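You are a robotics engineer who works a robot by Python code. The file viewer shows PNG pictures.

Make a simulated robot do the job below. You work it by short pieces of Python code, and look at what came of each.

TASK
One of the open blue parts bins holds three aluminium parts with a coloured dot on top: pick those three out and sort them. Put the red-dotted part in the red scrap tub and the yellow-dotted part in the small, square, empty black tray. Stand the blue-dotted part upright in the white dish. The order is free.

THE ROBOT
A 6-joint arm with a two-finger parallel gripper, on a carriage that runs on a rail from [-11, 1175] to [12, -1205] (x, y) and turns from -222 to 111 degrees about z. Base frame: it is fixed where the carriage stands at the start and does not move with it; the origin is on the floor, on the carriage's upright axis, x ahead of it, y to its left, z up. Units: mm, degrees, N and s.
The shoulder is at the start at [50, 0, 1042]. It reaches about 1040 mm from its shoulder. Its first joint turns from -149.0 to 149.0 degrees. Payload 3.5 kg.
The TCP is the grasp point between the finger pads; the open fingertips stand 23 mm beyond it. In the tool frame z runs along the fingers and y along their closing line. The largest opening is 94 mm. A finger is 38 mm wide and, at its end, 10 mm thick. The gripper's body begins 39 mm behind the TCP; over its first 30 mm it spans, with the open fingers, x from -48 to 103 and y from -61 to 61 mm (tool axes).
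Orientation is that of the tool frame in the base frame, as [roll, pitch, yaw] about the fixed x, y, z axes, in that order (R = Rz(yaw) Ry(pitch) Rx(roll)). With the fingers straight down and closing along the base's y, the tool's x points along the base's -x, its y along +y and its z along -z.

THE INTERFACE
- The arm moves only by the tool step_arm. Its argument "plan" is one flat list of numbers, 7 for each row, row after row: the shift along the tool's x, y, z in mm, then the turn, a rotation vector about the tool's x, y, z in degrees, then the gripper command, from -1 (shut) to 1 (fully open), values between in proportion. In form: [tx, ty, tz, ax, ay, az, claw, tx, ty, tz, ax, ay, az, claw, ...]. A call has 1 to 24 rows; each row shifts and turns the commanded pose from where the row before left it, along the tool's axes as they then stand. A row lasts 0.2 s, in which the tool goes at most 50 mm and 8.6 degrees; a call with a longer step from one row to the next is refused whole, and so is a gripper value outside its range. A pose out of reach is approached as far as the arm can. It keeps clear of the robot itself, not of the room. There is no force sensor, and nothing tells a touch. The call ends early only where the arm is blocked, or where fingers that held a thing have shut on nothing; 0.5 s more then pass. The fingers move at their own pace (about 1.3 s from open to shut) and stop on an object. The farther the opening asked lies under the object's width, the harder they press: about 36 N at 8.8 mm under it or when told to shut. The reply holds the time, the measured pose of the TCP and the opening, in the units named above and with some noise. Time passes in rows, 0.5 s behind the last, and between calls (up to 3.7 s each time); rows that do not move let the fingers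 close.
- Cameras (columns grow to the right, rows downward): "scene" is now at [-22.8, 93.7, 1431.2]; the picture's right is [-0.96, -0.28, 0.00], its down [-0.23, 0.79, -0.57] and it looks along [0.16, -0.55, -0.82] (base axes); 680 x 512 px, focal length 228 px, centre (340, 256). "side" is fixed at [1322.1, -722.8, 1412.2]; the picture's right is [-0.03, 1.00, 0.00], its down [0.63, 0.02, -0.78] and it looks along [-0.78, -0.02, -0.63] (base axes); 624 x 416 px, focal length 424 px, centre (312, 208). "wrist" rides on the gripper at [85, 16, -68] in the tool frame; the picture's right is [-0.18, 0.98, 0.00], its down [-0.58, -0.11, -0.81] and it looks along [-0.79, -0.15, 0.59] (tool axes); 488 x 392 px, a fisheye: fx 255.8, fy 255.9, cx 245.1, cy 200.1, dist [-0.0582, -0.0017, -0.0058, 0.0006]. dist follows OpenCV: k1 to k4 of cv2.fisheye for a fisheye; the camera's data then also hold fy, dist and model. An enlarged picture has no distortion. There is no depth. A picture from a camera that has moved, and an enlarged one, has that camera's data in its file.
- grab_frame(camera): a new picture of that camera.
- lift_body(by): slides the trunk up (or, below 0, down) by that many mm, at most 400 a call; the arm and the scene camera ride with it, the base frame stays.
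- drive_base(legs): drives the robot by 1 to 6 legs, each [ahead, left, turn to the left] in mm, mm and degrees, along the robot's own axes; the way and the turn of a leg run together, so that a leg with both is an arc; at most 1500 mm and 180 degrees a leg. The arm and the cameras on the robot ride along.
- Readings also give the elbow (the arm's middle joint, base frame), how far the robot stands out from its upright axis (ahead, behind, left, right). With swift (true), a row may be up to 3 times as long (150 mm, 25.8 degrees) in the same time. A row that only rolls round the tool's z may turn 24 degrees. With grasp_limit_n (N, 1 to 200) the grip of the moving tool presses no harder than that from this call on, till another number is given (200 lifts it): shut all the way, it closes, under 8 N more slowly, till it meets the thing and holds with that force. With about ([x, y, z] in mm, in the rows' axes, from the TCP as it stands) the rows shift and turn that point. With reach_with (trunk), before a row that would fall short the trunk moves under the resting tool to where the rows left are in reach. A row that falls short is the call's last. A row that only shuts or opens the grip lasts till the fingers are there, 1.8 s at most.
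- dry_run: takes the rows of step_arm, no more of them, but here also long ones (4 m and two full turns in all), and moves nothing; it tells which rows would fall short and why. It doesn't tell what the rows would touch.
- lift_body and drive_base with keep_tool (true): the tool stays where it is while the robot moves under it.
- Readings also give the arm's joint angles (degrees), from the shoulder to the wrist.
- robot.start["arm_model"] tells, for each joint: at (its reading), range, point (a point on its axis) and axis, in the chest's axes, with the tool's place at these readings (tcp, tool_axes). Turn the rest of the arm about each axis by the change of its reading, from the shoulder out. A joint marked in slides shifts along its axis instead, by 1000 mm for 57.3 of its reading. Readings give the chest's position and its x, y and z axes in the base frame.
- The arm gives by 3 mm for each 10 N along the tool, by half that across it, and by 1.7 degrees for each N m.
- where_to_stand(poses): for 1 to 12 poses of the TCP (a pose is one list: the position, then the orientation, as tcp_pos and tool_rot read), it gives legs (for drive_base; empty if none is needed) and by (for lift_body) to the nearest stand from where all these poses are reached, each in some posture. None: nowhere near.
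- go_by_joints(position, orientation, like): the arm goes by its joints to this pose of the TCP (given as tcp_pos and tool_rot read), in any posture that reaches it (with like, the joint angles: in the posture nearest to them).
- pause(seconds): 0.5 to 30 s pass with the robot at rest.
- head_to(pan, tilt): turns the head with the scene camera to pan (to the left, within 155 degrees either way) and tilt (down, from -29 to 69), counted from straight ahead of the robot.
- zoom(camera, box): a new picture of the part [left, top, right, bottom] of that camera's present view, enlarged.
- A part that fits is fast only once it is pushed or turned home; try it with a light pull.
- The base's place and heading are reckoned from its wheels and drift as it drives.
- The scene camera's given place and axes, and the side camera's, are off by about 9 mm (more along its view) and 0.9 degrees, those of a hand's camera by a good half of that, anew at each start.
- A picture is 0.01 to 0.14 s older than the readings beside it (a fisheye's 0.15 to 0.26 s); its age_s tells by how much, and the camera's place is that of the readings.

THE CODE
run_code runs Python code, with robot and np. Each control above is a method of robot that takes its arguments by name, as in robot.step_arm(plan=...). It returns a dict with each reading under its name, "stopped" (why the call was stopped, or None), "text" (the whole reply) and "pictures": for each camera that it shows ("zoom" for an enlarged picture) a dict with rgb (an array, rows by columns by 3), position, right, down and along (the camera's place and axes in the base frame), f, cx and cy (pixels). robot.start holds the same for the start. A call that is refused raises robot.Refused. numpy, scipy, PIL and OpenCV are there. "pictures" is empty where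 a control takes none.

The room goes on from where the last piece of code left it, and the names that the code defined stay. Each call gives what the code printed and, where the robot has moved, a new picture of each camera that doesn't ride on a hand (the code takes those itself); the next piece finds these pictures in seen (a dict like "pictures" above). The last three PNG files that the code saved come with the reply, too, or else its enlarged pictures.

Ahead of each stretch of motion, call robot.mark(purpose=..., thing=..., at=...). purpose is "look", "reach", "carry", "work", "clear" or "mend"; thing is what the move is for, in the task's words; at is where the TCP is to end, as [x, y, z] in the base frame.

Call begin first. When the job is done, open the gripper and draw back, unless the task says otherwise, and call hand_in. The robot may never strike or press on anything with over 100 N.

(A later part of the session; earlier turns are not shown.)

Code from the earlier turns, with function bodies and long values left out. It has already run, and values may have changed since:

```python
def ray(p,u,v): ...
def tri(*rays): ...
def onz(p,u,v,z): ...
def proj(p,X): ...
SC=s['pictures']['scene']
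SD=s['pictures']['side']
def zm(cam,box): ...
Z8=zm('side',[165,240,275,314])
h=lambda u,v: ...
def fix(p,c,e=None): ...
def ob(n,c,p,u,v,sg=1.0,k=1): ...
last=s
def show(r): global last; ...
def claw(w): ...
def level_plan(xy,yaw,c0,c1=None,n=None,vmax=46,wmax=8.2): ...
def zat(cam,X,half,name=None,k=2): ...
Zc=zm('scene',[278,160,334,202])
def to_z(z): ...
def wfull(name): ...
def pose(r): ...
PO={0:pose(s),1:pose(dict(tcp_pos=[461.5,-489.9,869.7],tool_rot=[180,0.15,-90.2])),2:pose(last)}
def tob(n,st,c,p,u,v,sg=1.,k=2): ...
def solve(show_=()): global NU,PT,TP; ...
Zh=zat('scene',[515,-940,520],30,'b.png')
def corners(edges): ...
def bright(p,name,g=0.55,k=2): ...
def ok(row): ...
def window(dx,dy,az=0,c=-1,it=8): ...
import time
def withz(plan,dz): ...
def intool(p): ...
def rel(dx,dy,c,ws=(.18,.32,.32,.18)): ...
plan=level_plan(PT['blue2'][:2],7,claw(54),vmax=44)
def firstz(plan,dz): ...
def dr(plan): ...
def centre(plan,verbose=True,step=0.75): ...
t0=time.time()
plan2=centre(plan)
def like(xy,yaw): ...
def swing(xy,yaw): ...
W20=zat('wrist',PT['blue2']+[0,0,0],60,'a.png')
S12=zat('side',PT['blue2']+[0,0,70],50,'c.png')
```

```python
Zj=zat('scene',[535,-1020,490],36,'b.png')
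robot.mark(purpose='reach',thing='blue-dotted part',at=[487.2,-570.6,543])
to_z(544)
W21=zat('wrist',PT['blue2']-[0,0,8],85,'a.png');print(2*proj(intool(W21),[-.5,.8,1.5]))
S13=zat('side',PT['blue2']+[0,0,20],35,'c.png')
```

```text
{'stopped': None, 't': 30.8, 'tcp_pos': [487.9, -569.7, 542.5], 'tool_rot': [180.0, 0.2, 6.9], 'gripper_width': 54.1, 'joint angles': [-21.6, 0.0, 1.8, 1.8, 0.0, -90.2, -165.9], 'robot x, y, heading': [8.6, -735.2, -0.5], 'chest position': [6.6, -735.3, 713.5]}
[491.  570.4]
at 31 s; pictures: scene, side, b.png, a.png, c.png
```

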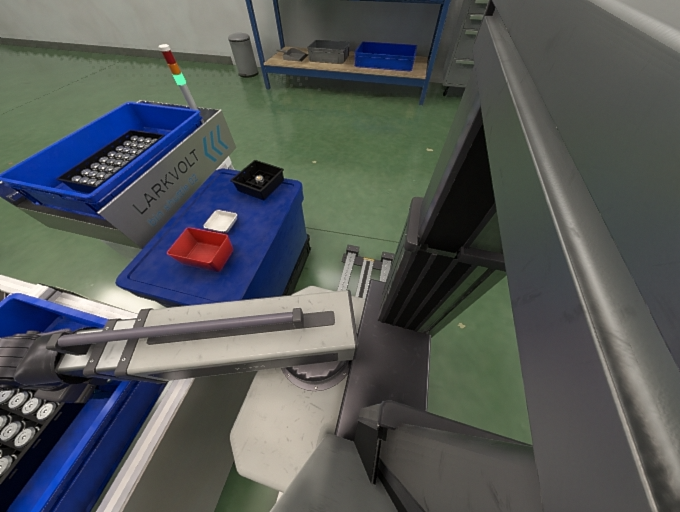

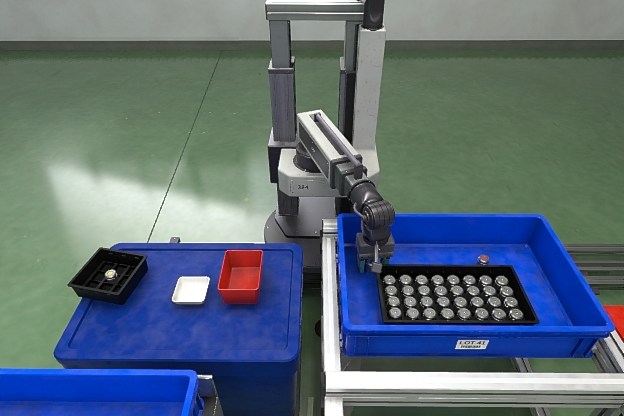

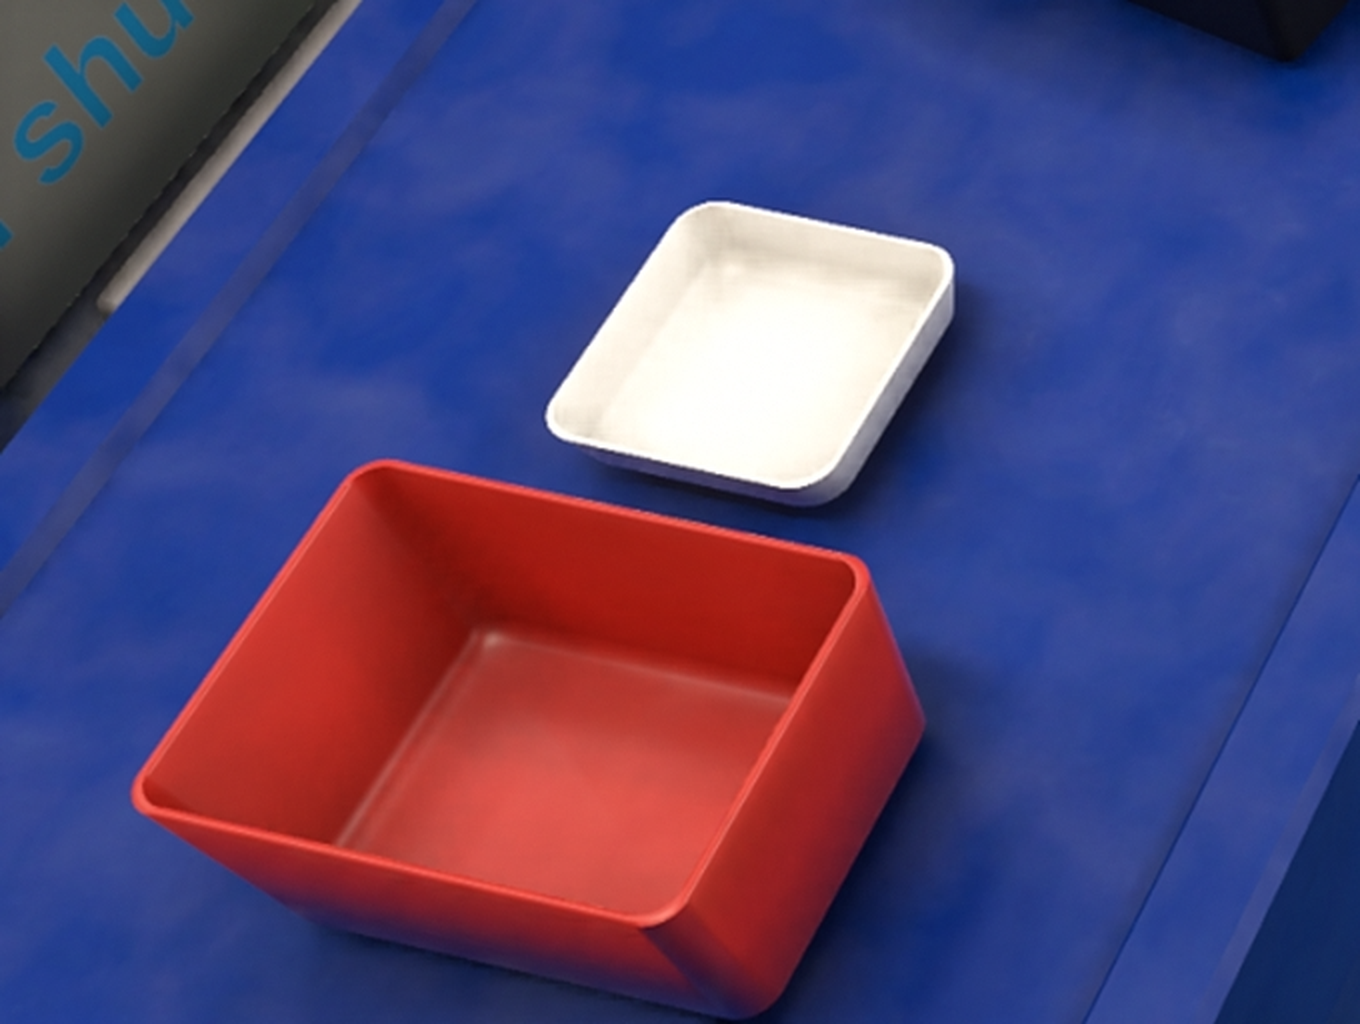

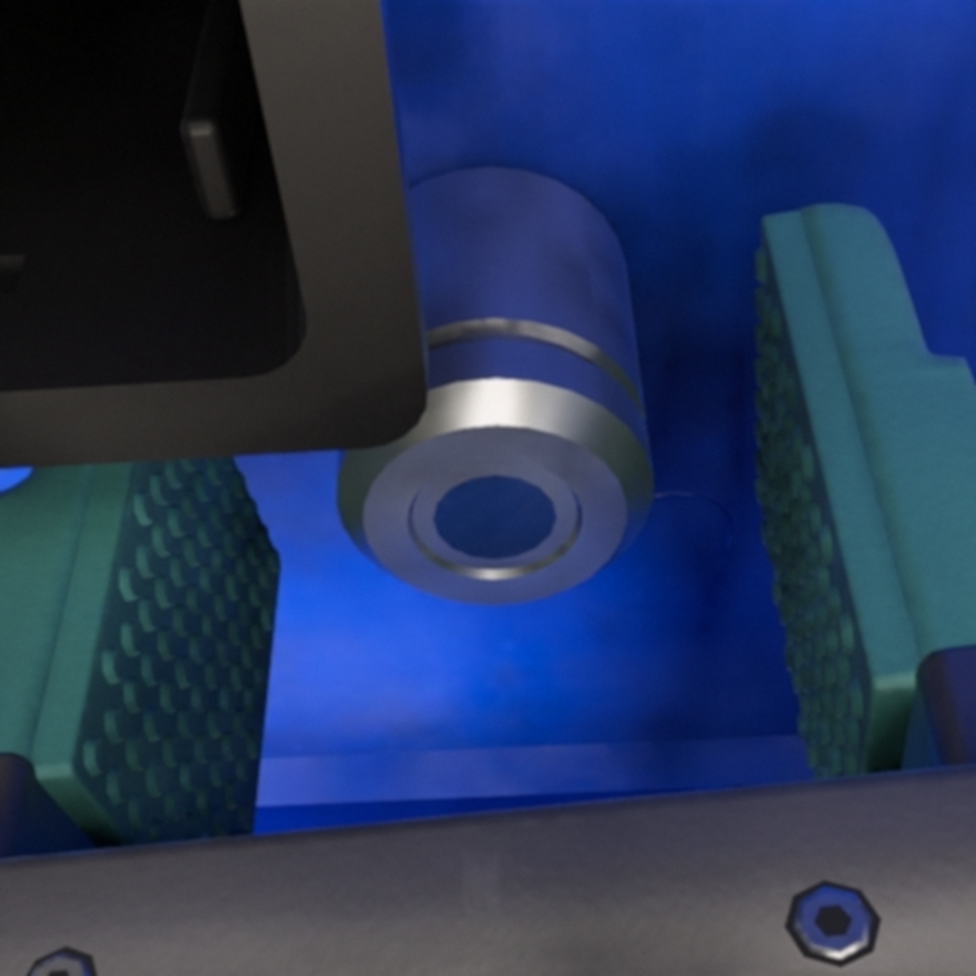

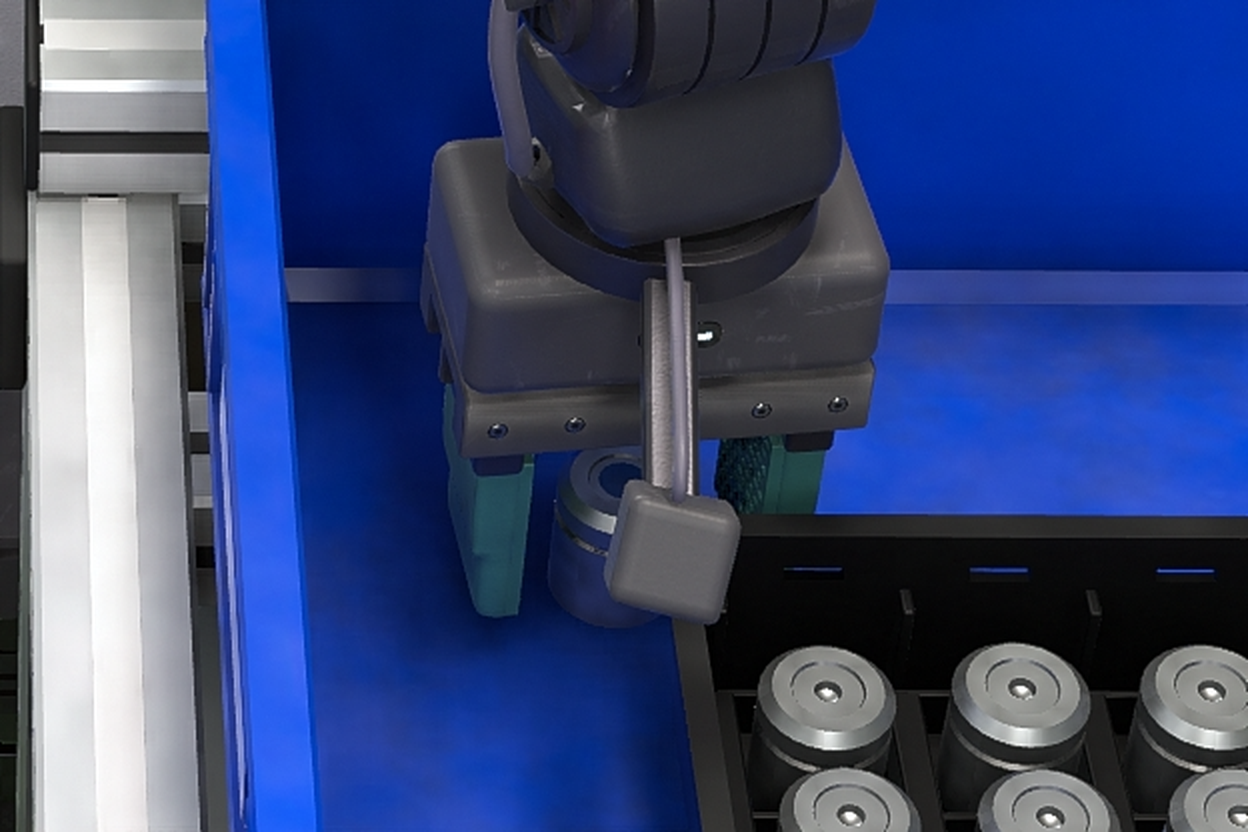

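```python
show(robot.step_arm(plan=[0,0,0,0,0,0,-1]))
PO[7]=pose(last);cg=last['chest position'][2]
W22=zat('wrist',PT['blue2']-[0,0,8],85,'a.png');print(2*proj(intool(W22),[-.5,.8,0]))
if 25<last['gripper_width']<33:
    robot.mark(purpose='carry',thing='blue-dotted part to the white dish',at=[549,-1082,503])
    to_z(682)
W23=zat('wrist',np.array(last['tcp_pos'])-[0,0,8],85,'b.png');print(2*proj(intool(W23),[-.5,.8,0]))
S14=zat('side',np.array(last['tcp_pos'])-[0,0,5],35,'c.png')
```

```text
{'stopped': None, 't': 32.4, 'tcp_pos': [486.4, -570.2, 542.3], 'tool_rot': [180.0, 0.2, 6.9], 'gripper_width': 30.1, 'joint angles': [-21.6, 0.0, 1.8, 1.8, 0.0, -90.2, -165.9], 'robot x, y, heading': [8.6, -735.3, -0.5], 'chest position': [7.1, -735.1, 716.3]}
[472.4 589.5]
{'stopped': None, 't': 34.5, 'tcp_pos': [487.2, -569.7, 683.7], 'tool_rot': [180.0, 0.2, 6.9], 'gripper_width': 30.1, 'joint angles': [-21.6, 0.0, 1.8, 1.8, 0.0, -90.2, -165.9], 'robot x, y, heading': [8.6, -735.3, -0.5], 'chest position': [7.2, -734.7, 854.6]}
[504.4 569.9]
at 35 s; pictures: scene, side, a.png, b.png, c.png
```

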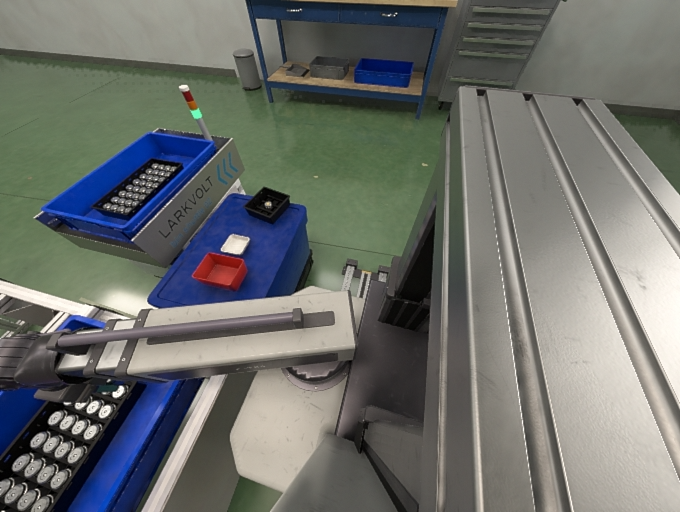

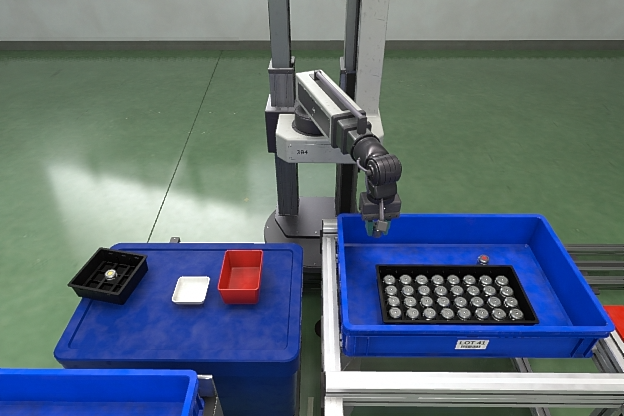

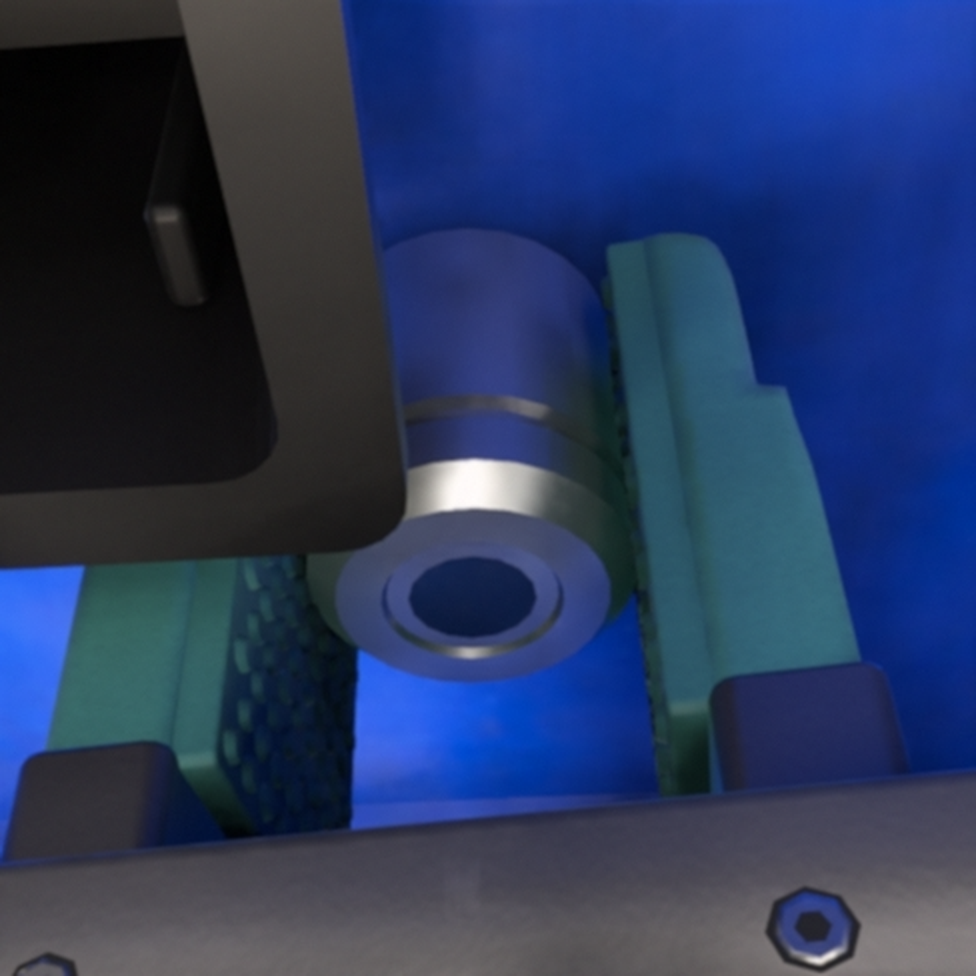

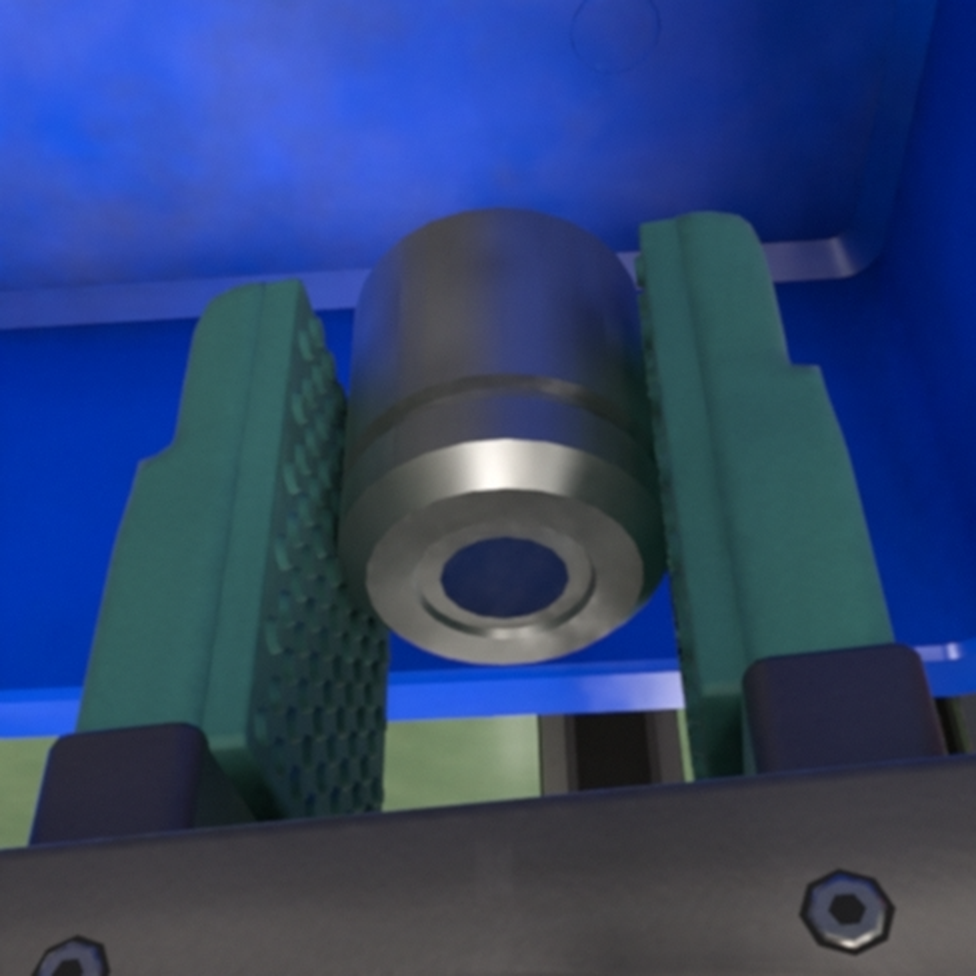

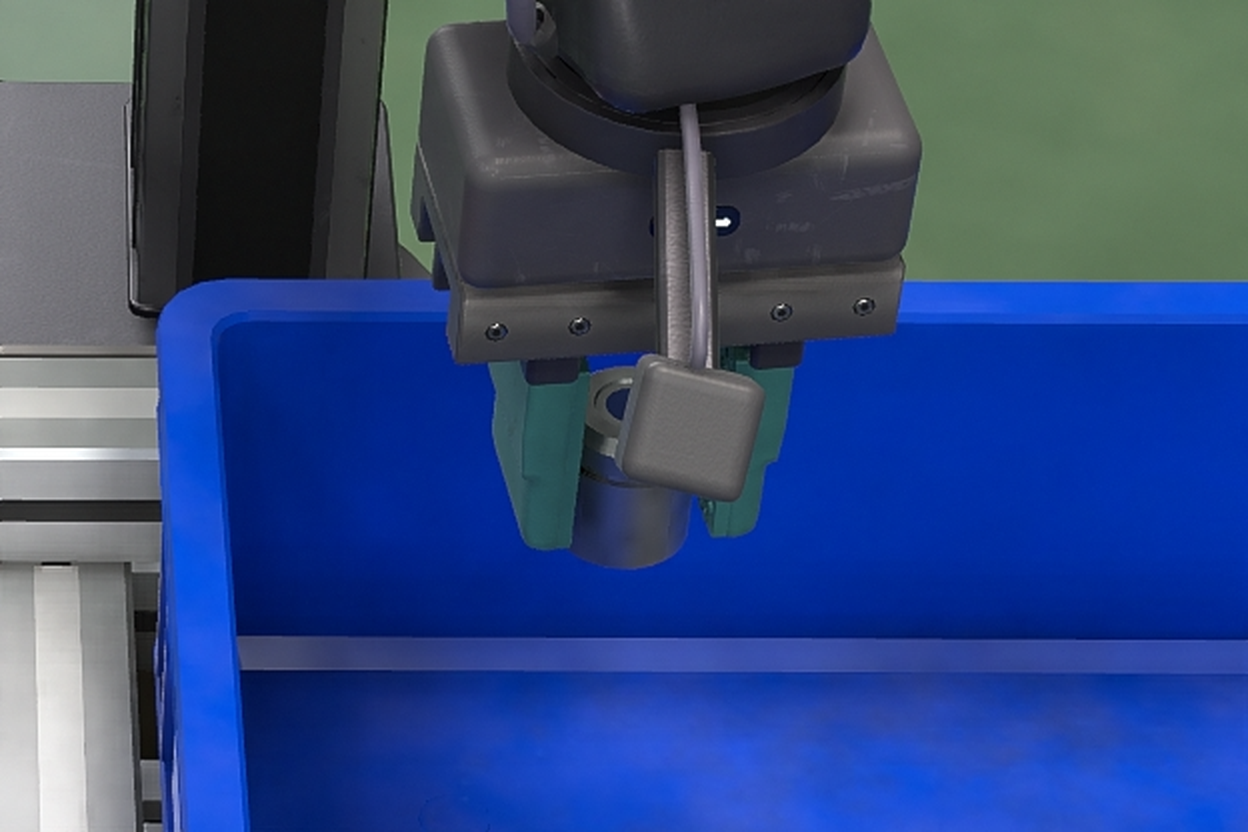

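```python
dc=np.mean([PT[n] for n in('d1','d2','d3','d4')],0);uc=np.mean([PT[n] for n in('u1','u2','u3','u4')],0);print(dc,uc)
def inset(p,c,uv,a,b,z):
    X=onz(fix(p,c),uv[0]/2,uv[1]/2,z);d=PT[b]-PT[a];n=np.array([d[1],-d[0]]);n/=np.linalg.norm(n);return round(float((X-PT[a])[:2]@n),1)
for z in(460,463,466,469,472):
    print(z,'dish',inset(Z8,'side',(270,722),'d3','d4',z),inset(Zj,'scene',(700,489),'d2','d3',z),inset(Zj,'scene',(900,402),'d1','d2',z),inset(Zc,'scene',(803,405),'d1','d2',z),
      'tub',inset(Z8,'side',(850,718),'u3','u4',z),inset(Zc,'scene',(500,898),'u2','u3',z),inset(Zh,'scene',(660,816),'u2','u3',z),inset(Zh,'scene',(1040,688),'u1','u2',z))
robot.mark(purpose='carry',thing='blue-dotted part to the white dish',at=[float(dc[0]),float(dc[1]),504])
swing(dc[:2],-89.2)
W24=zat('wrist',dc,65,'a.png');print([2*proj(fix(W24,'wrist'),PT[n]) for n in('d1','d2','d3','d4')])
S15=zat('side',dc+[0,0,-5],20,'c.png')
```

```text
[  549.  -1082.2   487.5] [ 516.6 -939.1  536.9]
460 dish 13.4 8.5 14.9 10.3 tub 13.7 17.1 9.5 14.7
463 dish 11.0 6.9 12.8 8.6 tub 11.3 13.9 8.4 13.0
466 dish 8.7 5.3 10.8 7.0 tub 9.0 10.8 7.4 11.2
469 dish 6.3 3.7 8.7 5.3 tub 6.6 7.6 6.4 9.4
472 dish 4.0 2.0 6.6 3.7 tub 4.2 4.5 5.3 7.6
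[  34.7    0.     5.8    5.8    0.   -90.  -126. ]
{'stopped': None, 't': 37.0, 'tcp_pos': [548.9, -1081.0, 682.3], 'tool_rot': [-179.9, -0.2, -89.3], 'gripper_width': 30.1, 'joint angles': [34.6, 0.0, 5.8, 5.8, 0.0, -89.9, -125.9], 'robot x, y, heading': [8.6, -735.2, -0.5], 'chest position': [7.2, -734.8, 854.6]}
[array([741.8, 112.5]), array([752.5, 742.6]), array([318.1, 826.6]), array([153.9, 261.8])]
at 37 s; pictures: scene, side, a.png, c.png
```

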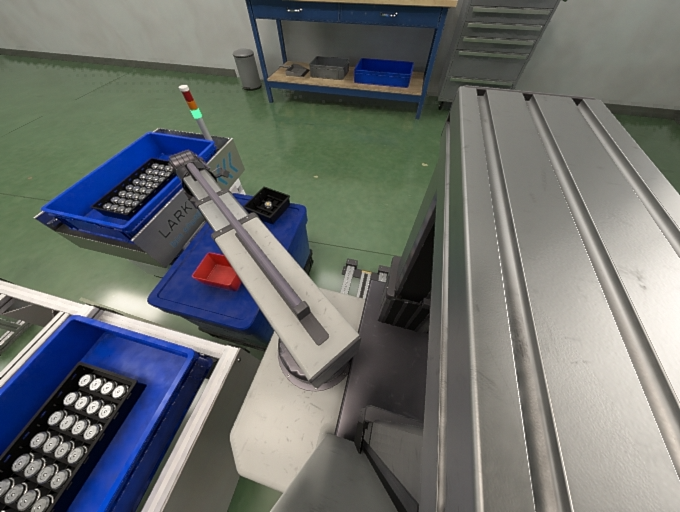

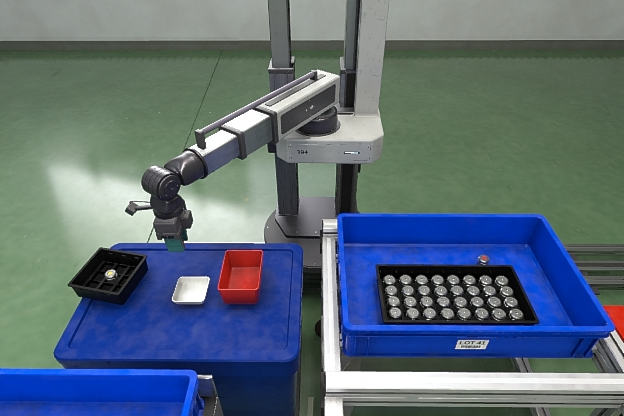

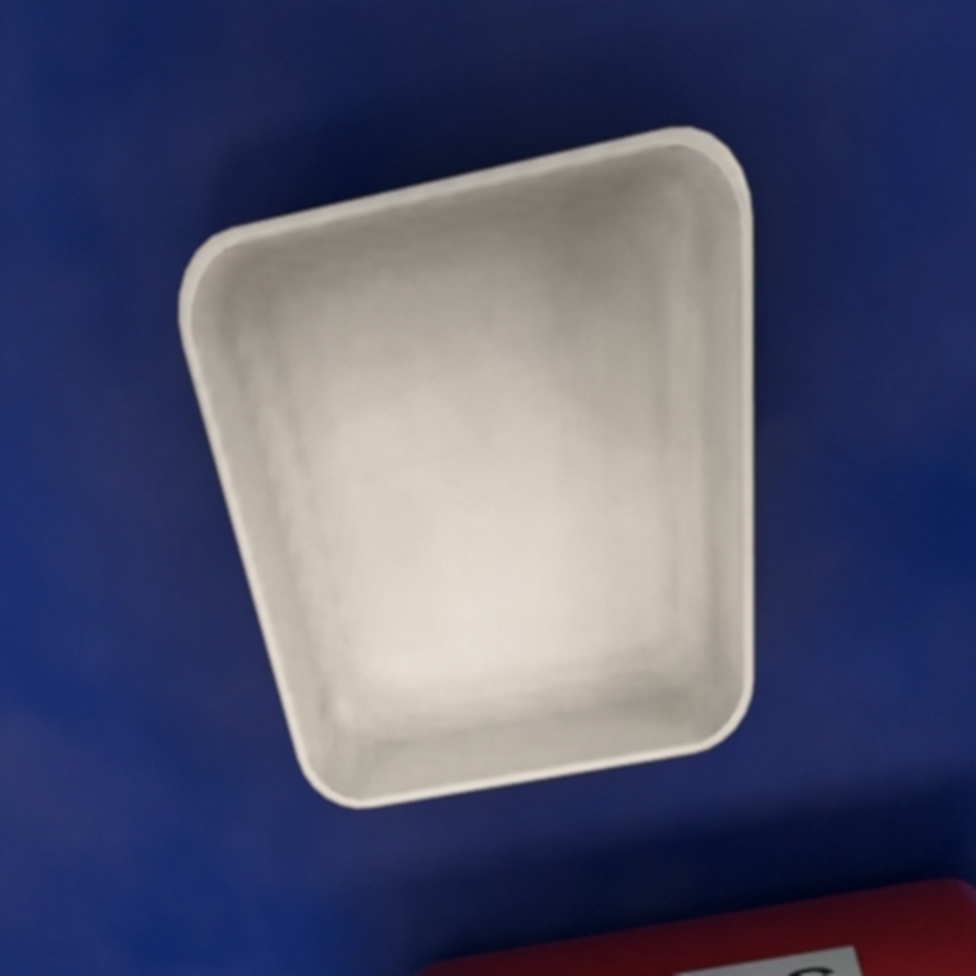

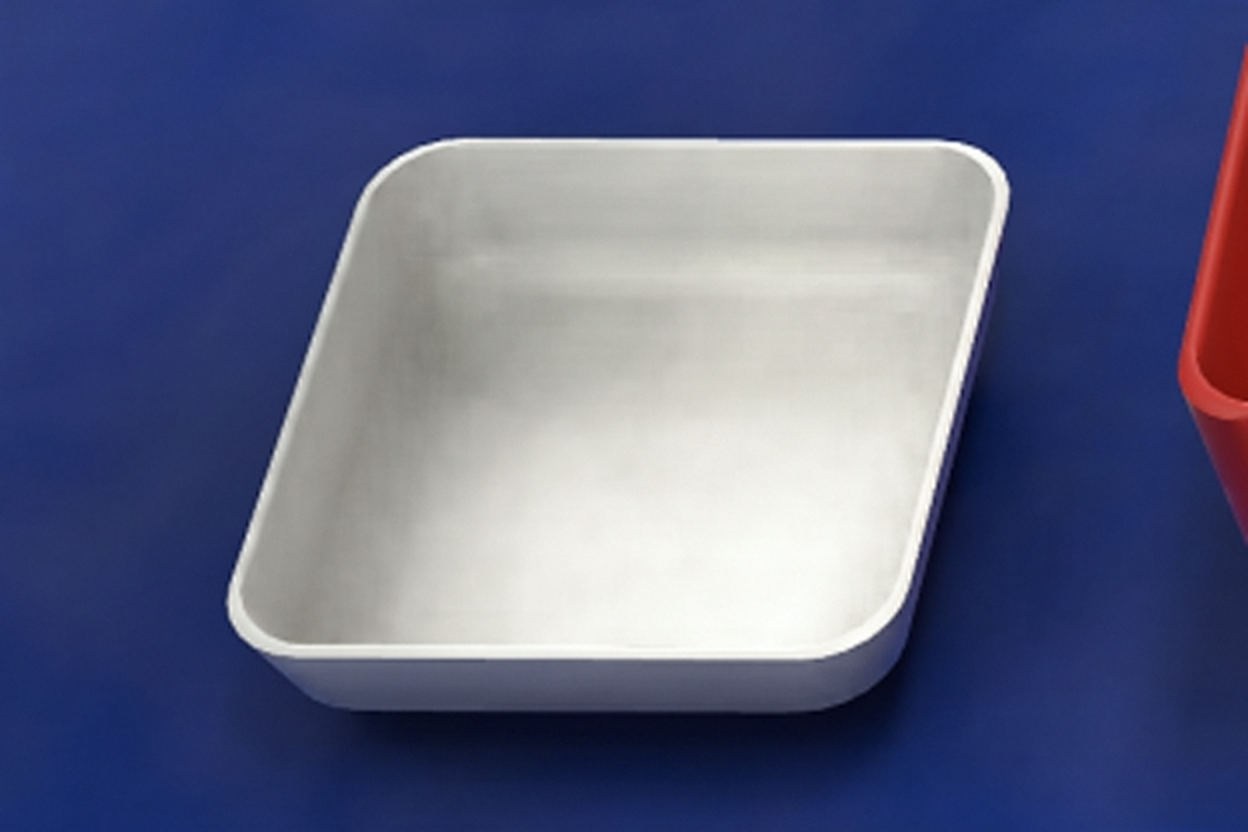

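```python
show(robot.lift_body(by=-176.8))
W25=zat('wrist',np.array(last['tcp_pos'])-[0,0,20],110,'a.png');print(2*proj(intool(W25),[-.5,.8,-.5]))
S16=zat('side',dc+[0,0,10],30,'c.png')
P,R=pose(last);print(2*proj(fix(S16,'side'),P+R@TP['g']),S16['age_s'])
```

```text
{'stopped': None, 't': 39.9, 'tcp_pos': [548.1, -1081.9, 506.1], 'tool_rot': [-179.9, -0.1, -89.1], 'gripper_width': 30.1, 'joint angles': [34.6, 0.0, 5.8, 5.8, 0.0, -89.8, -126.0], 'robot x, y, heading': [8.6, -735.3, -0.5], 'chest position': [7.8, -735.5, 677.8]}
[481.5 666.8]
[611.7 567.3] 0.097
at 40 s; pictures: scene, side, a.png, c.png
```

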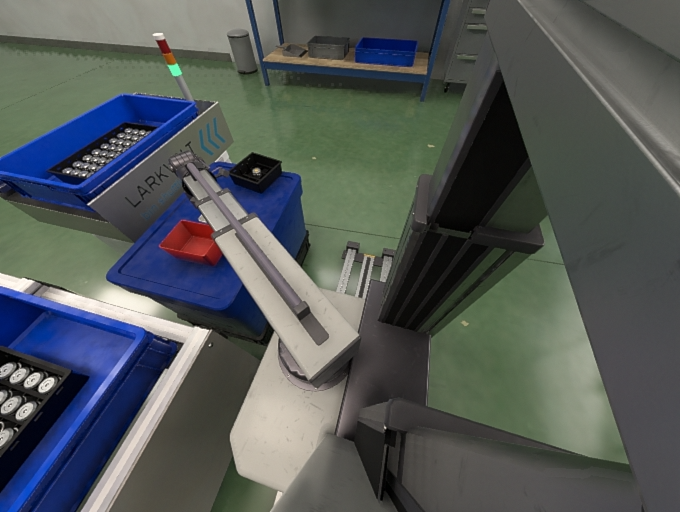

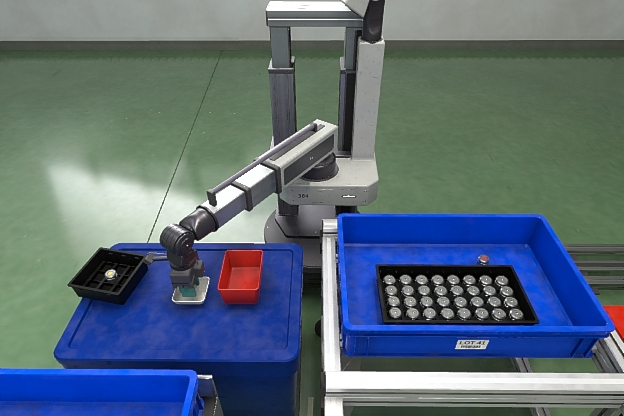

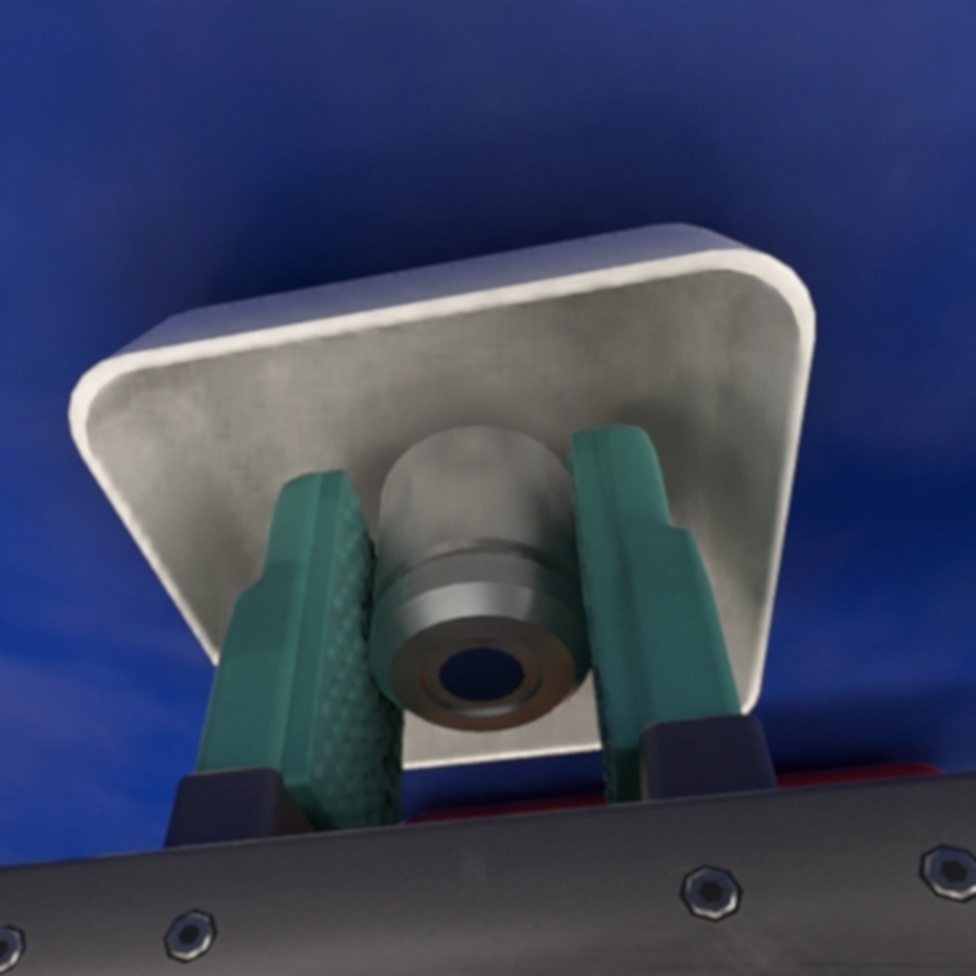

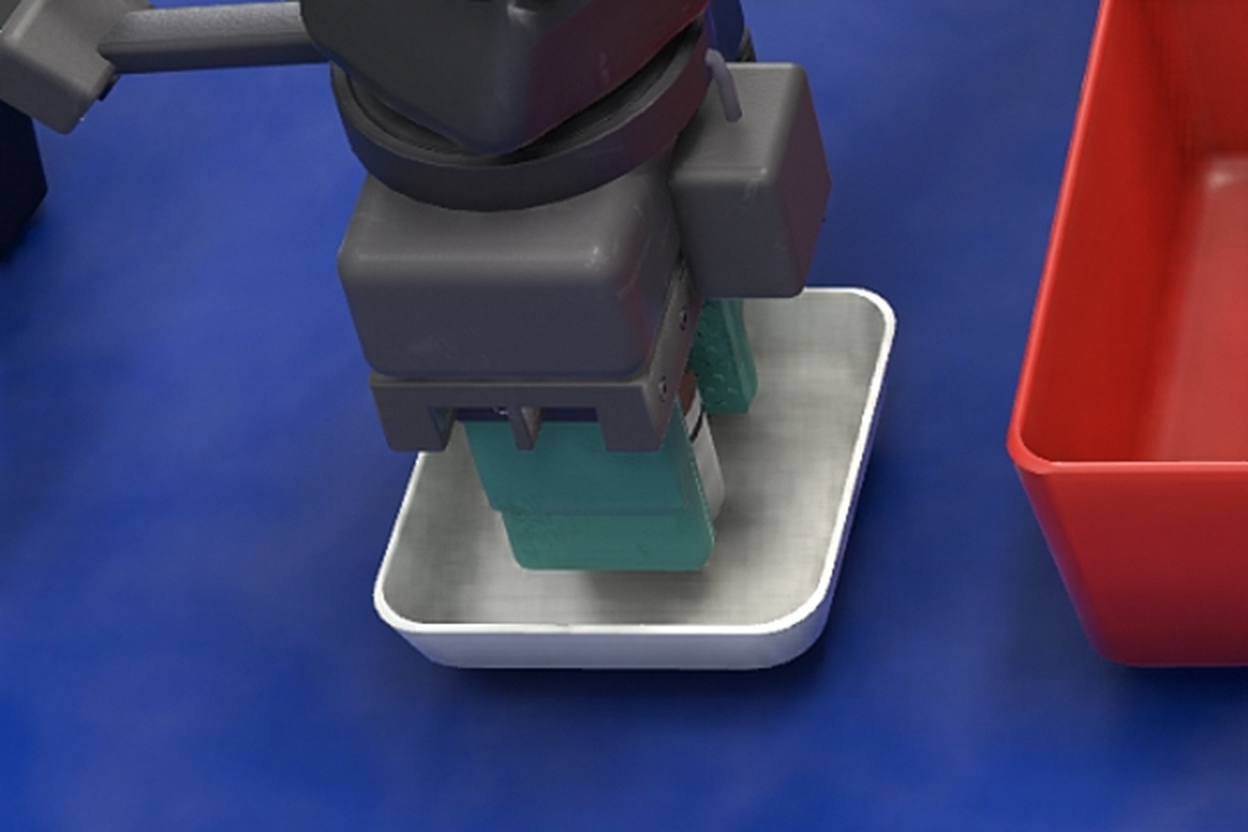

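```python
robot.mark(purpose='clear',thing='blue-dotted part',at=[549,-1082,675])
show(robot.step_arm(plan=[0,0,0,0,0,0,claw(50)]))
W26=zat('wrist',np.array(last['tcp_pos'])-[0,0,20],110,'a.png');print(2*proj(intool(W26),[-.5,.8,-.5]))
if last['gripper_width']>43: to_z(675)
S17=zat('side',dc+[0,0,10],30,'b.png');print(2*proj(fix(S17,'side'),[548.5,-1081,505]))
S18=zat('side',PT['red'],35,'c.png');print(2*proj(fix(S18,'side'),PT['red']),PT['red'])
```

```text
{'stopped': None, 't': 40.9, 'tcp_pos': [549.4, -1082.5, 506.2], 'tool_rot': [-179.9, -0.1, -89.1], 'gripper_width': 49.7, 'joint angles': [34.6, 0.0, 5.7, 5.7, 0.0, -89.8, -126.0], 'robot x, y, heading': [8.6, -735.3, -0.5], 'chest position': [6.9, -736.3, 677.7]}
[492.6 651.5]
{'stopped': None, 't': 43.4, 'tcp_pos': [549.5, -1081.6, 674.6], 'tool_rot': [-179.9, -0.1, -89.1], 'gripper_width': 49.7, 'joint angles': [34.6, 0.0, 5.7, 5.7, -0.1, -89.8, -126.0], 'robot x, y, heading': [8.6, -735.3, -0.5], 'chest position': [6.7, -734.2, 846.9]}
[627.7 396.6]
[633.5 426.1] [ 467.5 -250.4  542. ]
at 43 s; pictures: scene, side, a.png, b.png, c.png
```

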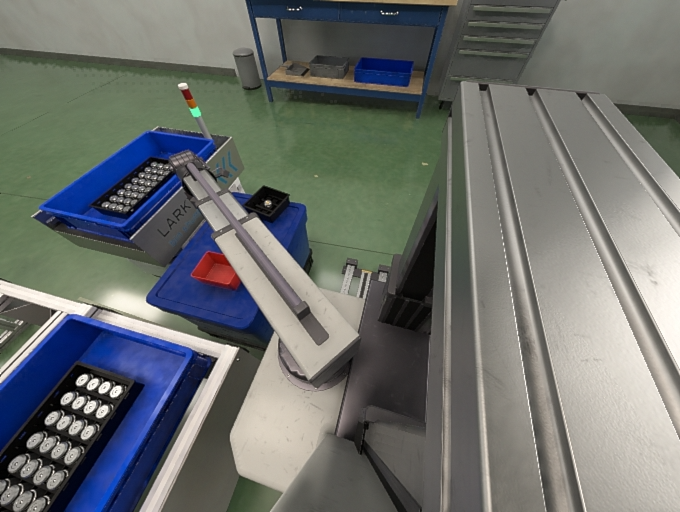

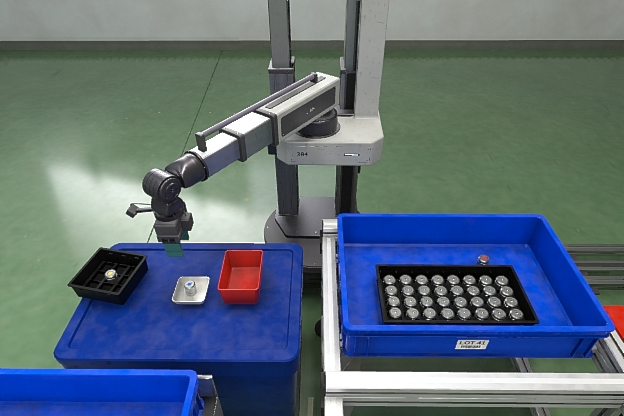

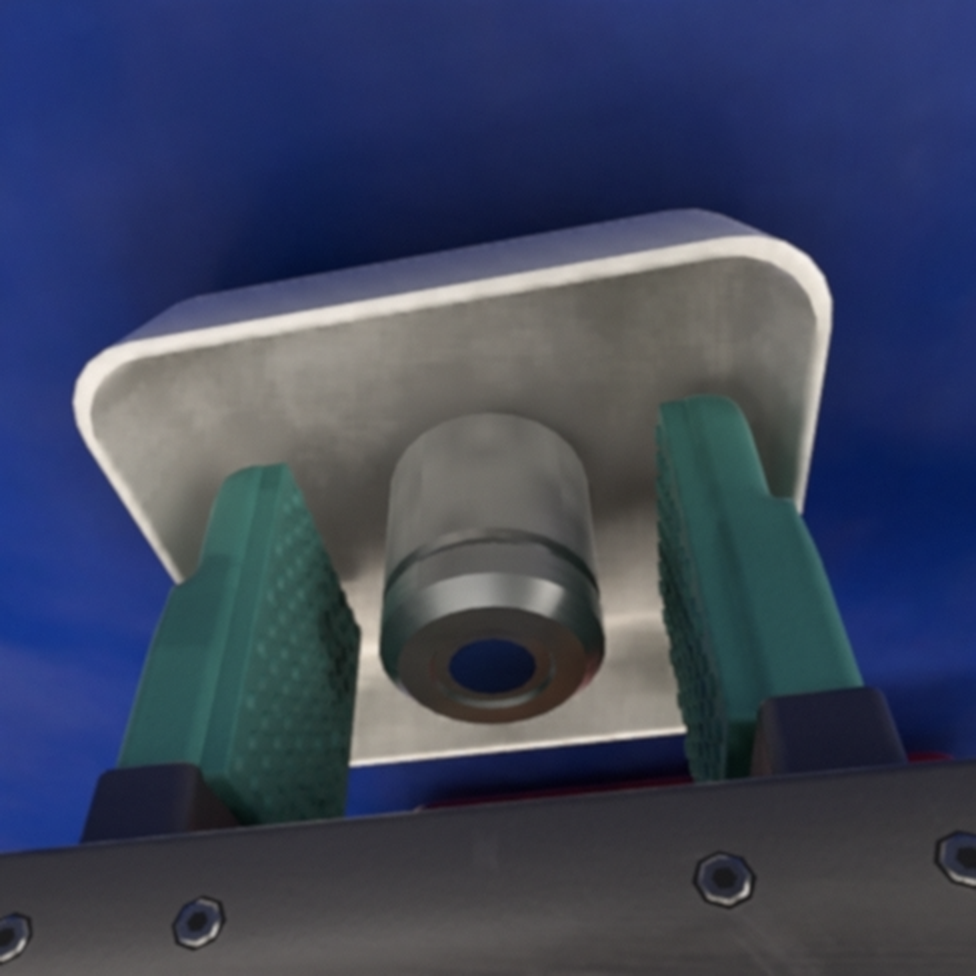

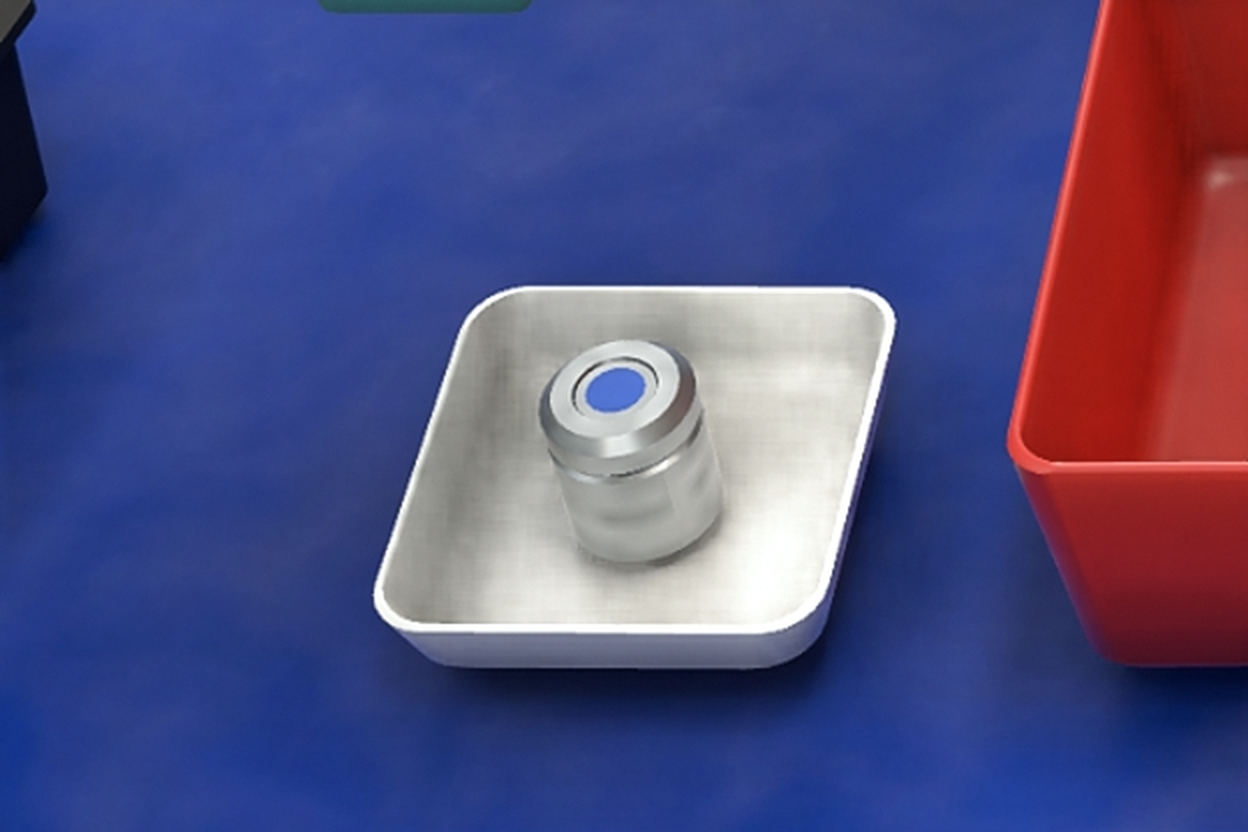

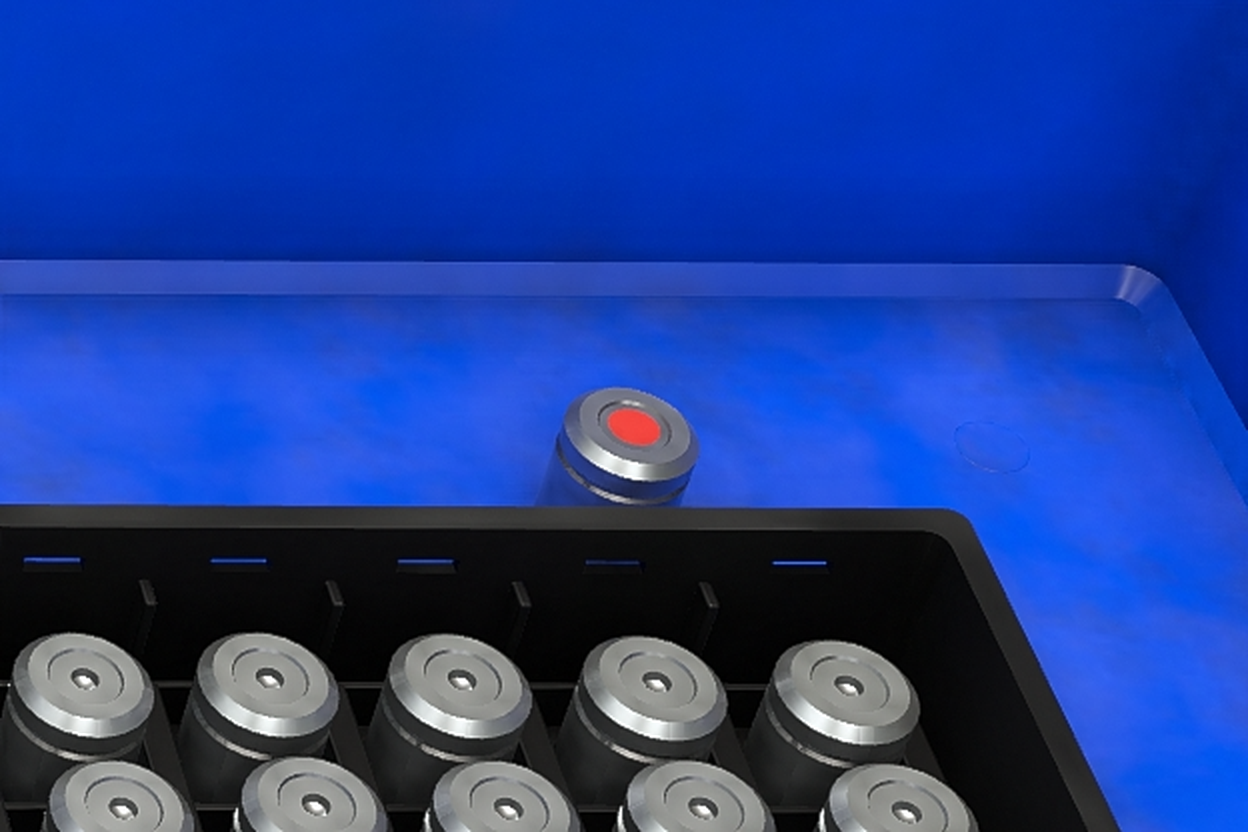

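```python
sh,e=tri(ray(fix(SC,'scene'),247,160),ray(fix(SD,'side'),197,371));print('shuttle bin corner',sh,e)
assert sh[0]>780
robot.mark(purpose='reach',thing='red-dotted part',at=[467.5,-250.4,544])
swing(PT['red'][:2],0)
W27=zat('wrist',PT['red'],60,'a.png');print(2*proj(fix(W27,'wrist'),PT['red']))
S19=zat('side',PT['red']+[0,0,70],50,'c.png');print(2*proj(fix(S19,'side'),PT['red']))
```

```text
shuttle bin corner [ 863.7 -973.   607.6] [2.8, 2.8]
[ -50.2    0.     6.7    6.7    0.   -90.  -130.3]
{'stopped': None, 't': 47.0, 'tcp_pos': [468.1, -249.8, 675.4], 'tool_rot': [-179.9, 0.0, 0.0], 'gripper_width': 49.7, 'joint angles': [-50.4, 0.0, 6.8, 6.8, 0.0, -90.1, -130.2], 'robot x, y, heading': [8.6, -735.3, -0.5], 'chest position': [6.7, -734.2, 846.9]}
[488.9 598.1]
[576.5 572.7]
at 47 s; pictures: scene, side, a.png, c.png
```

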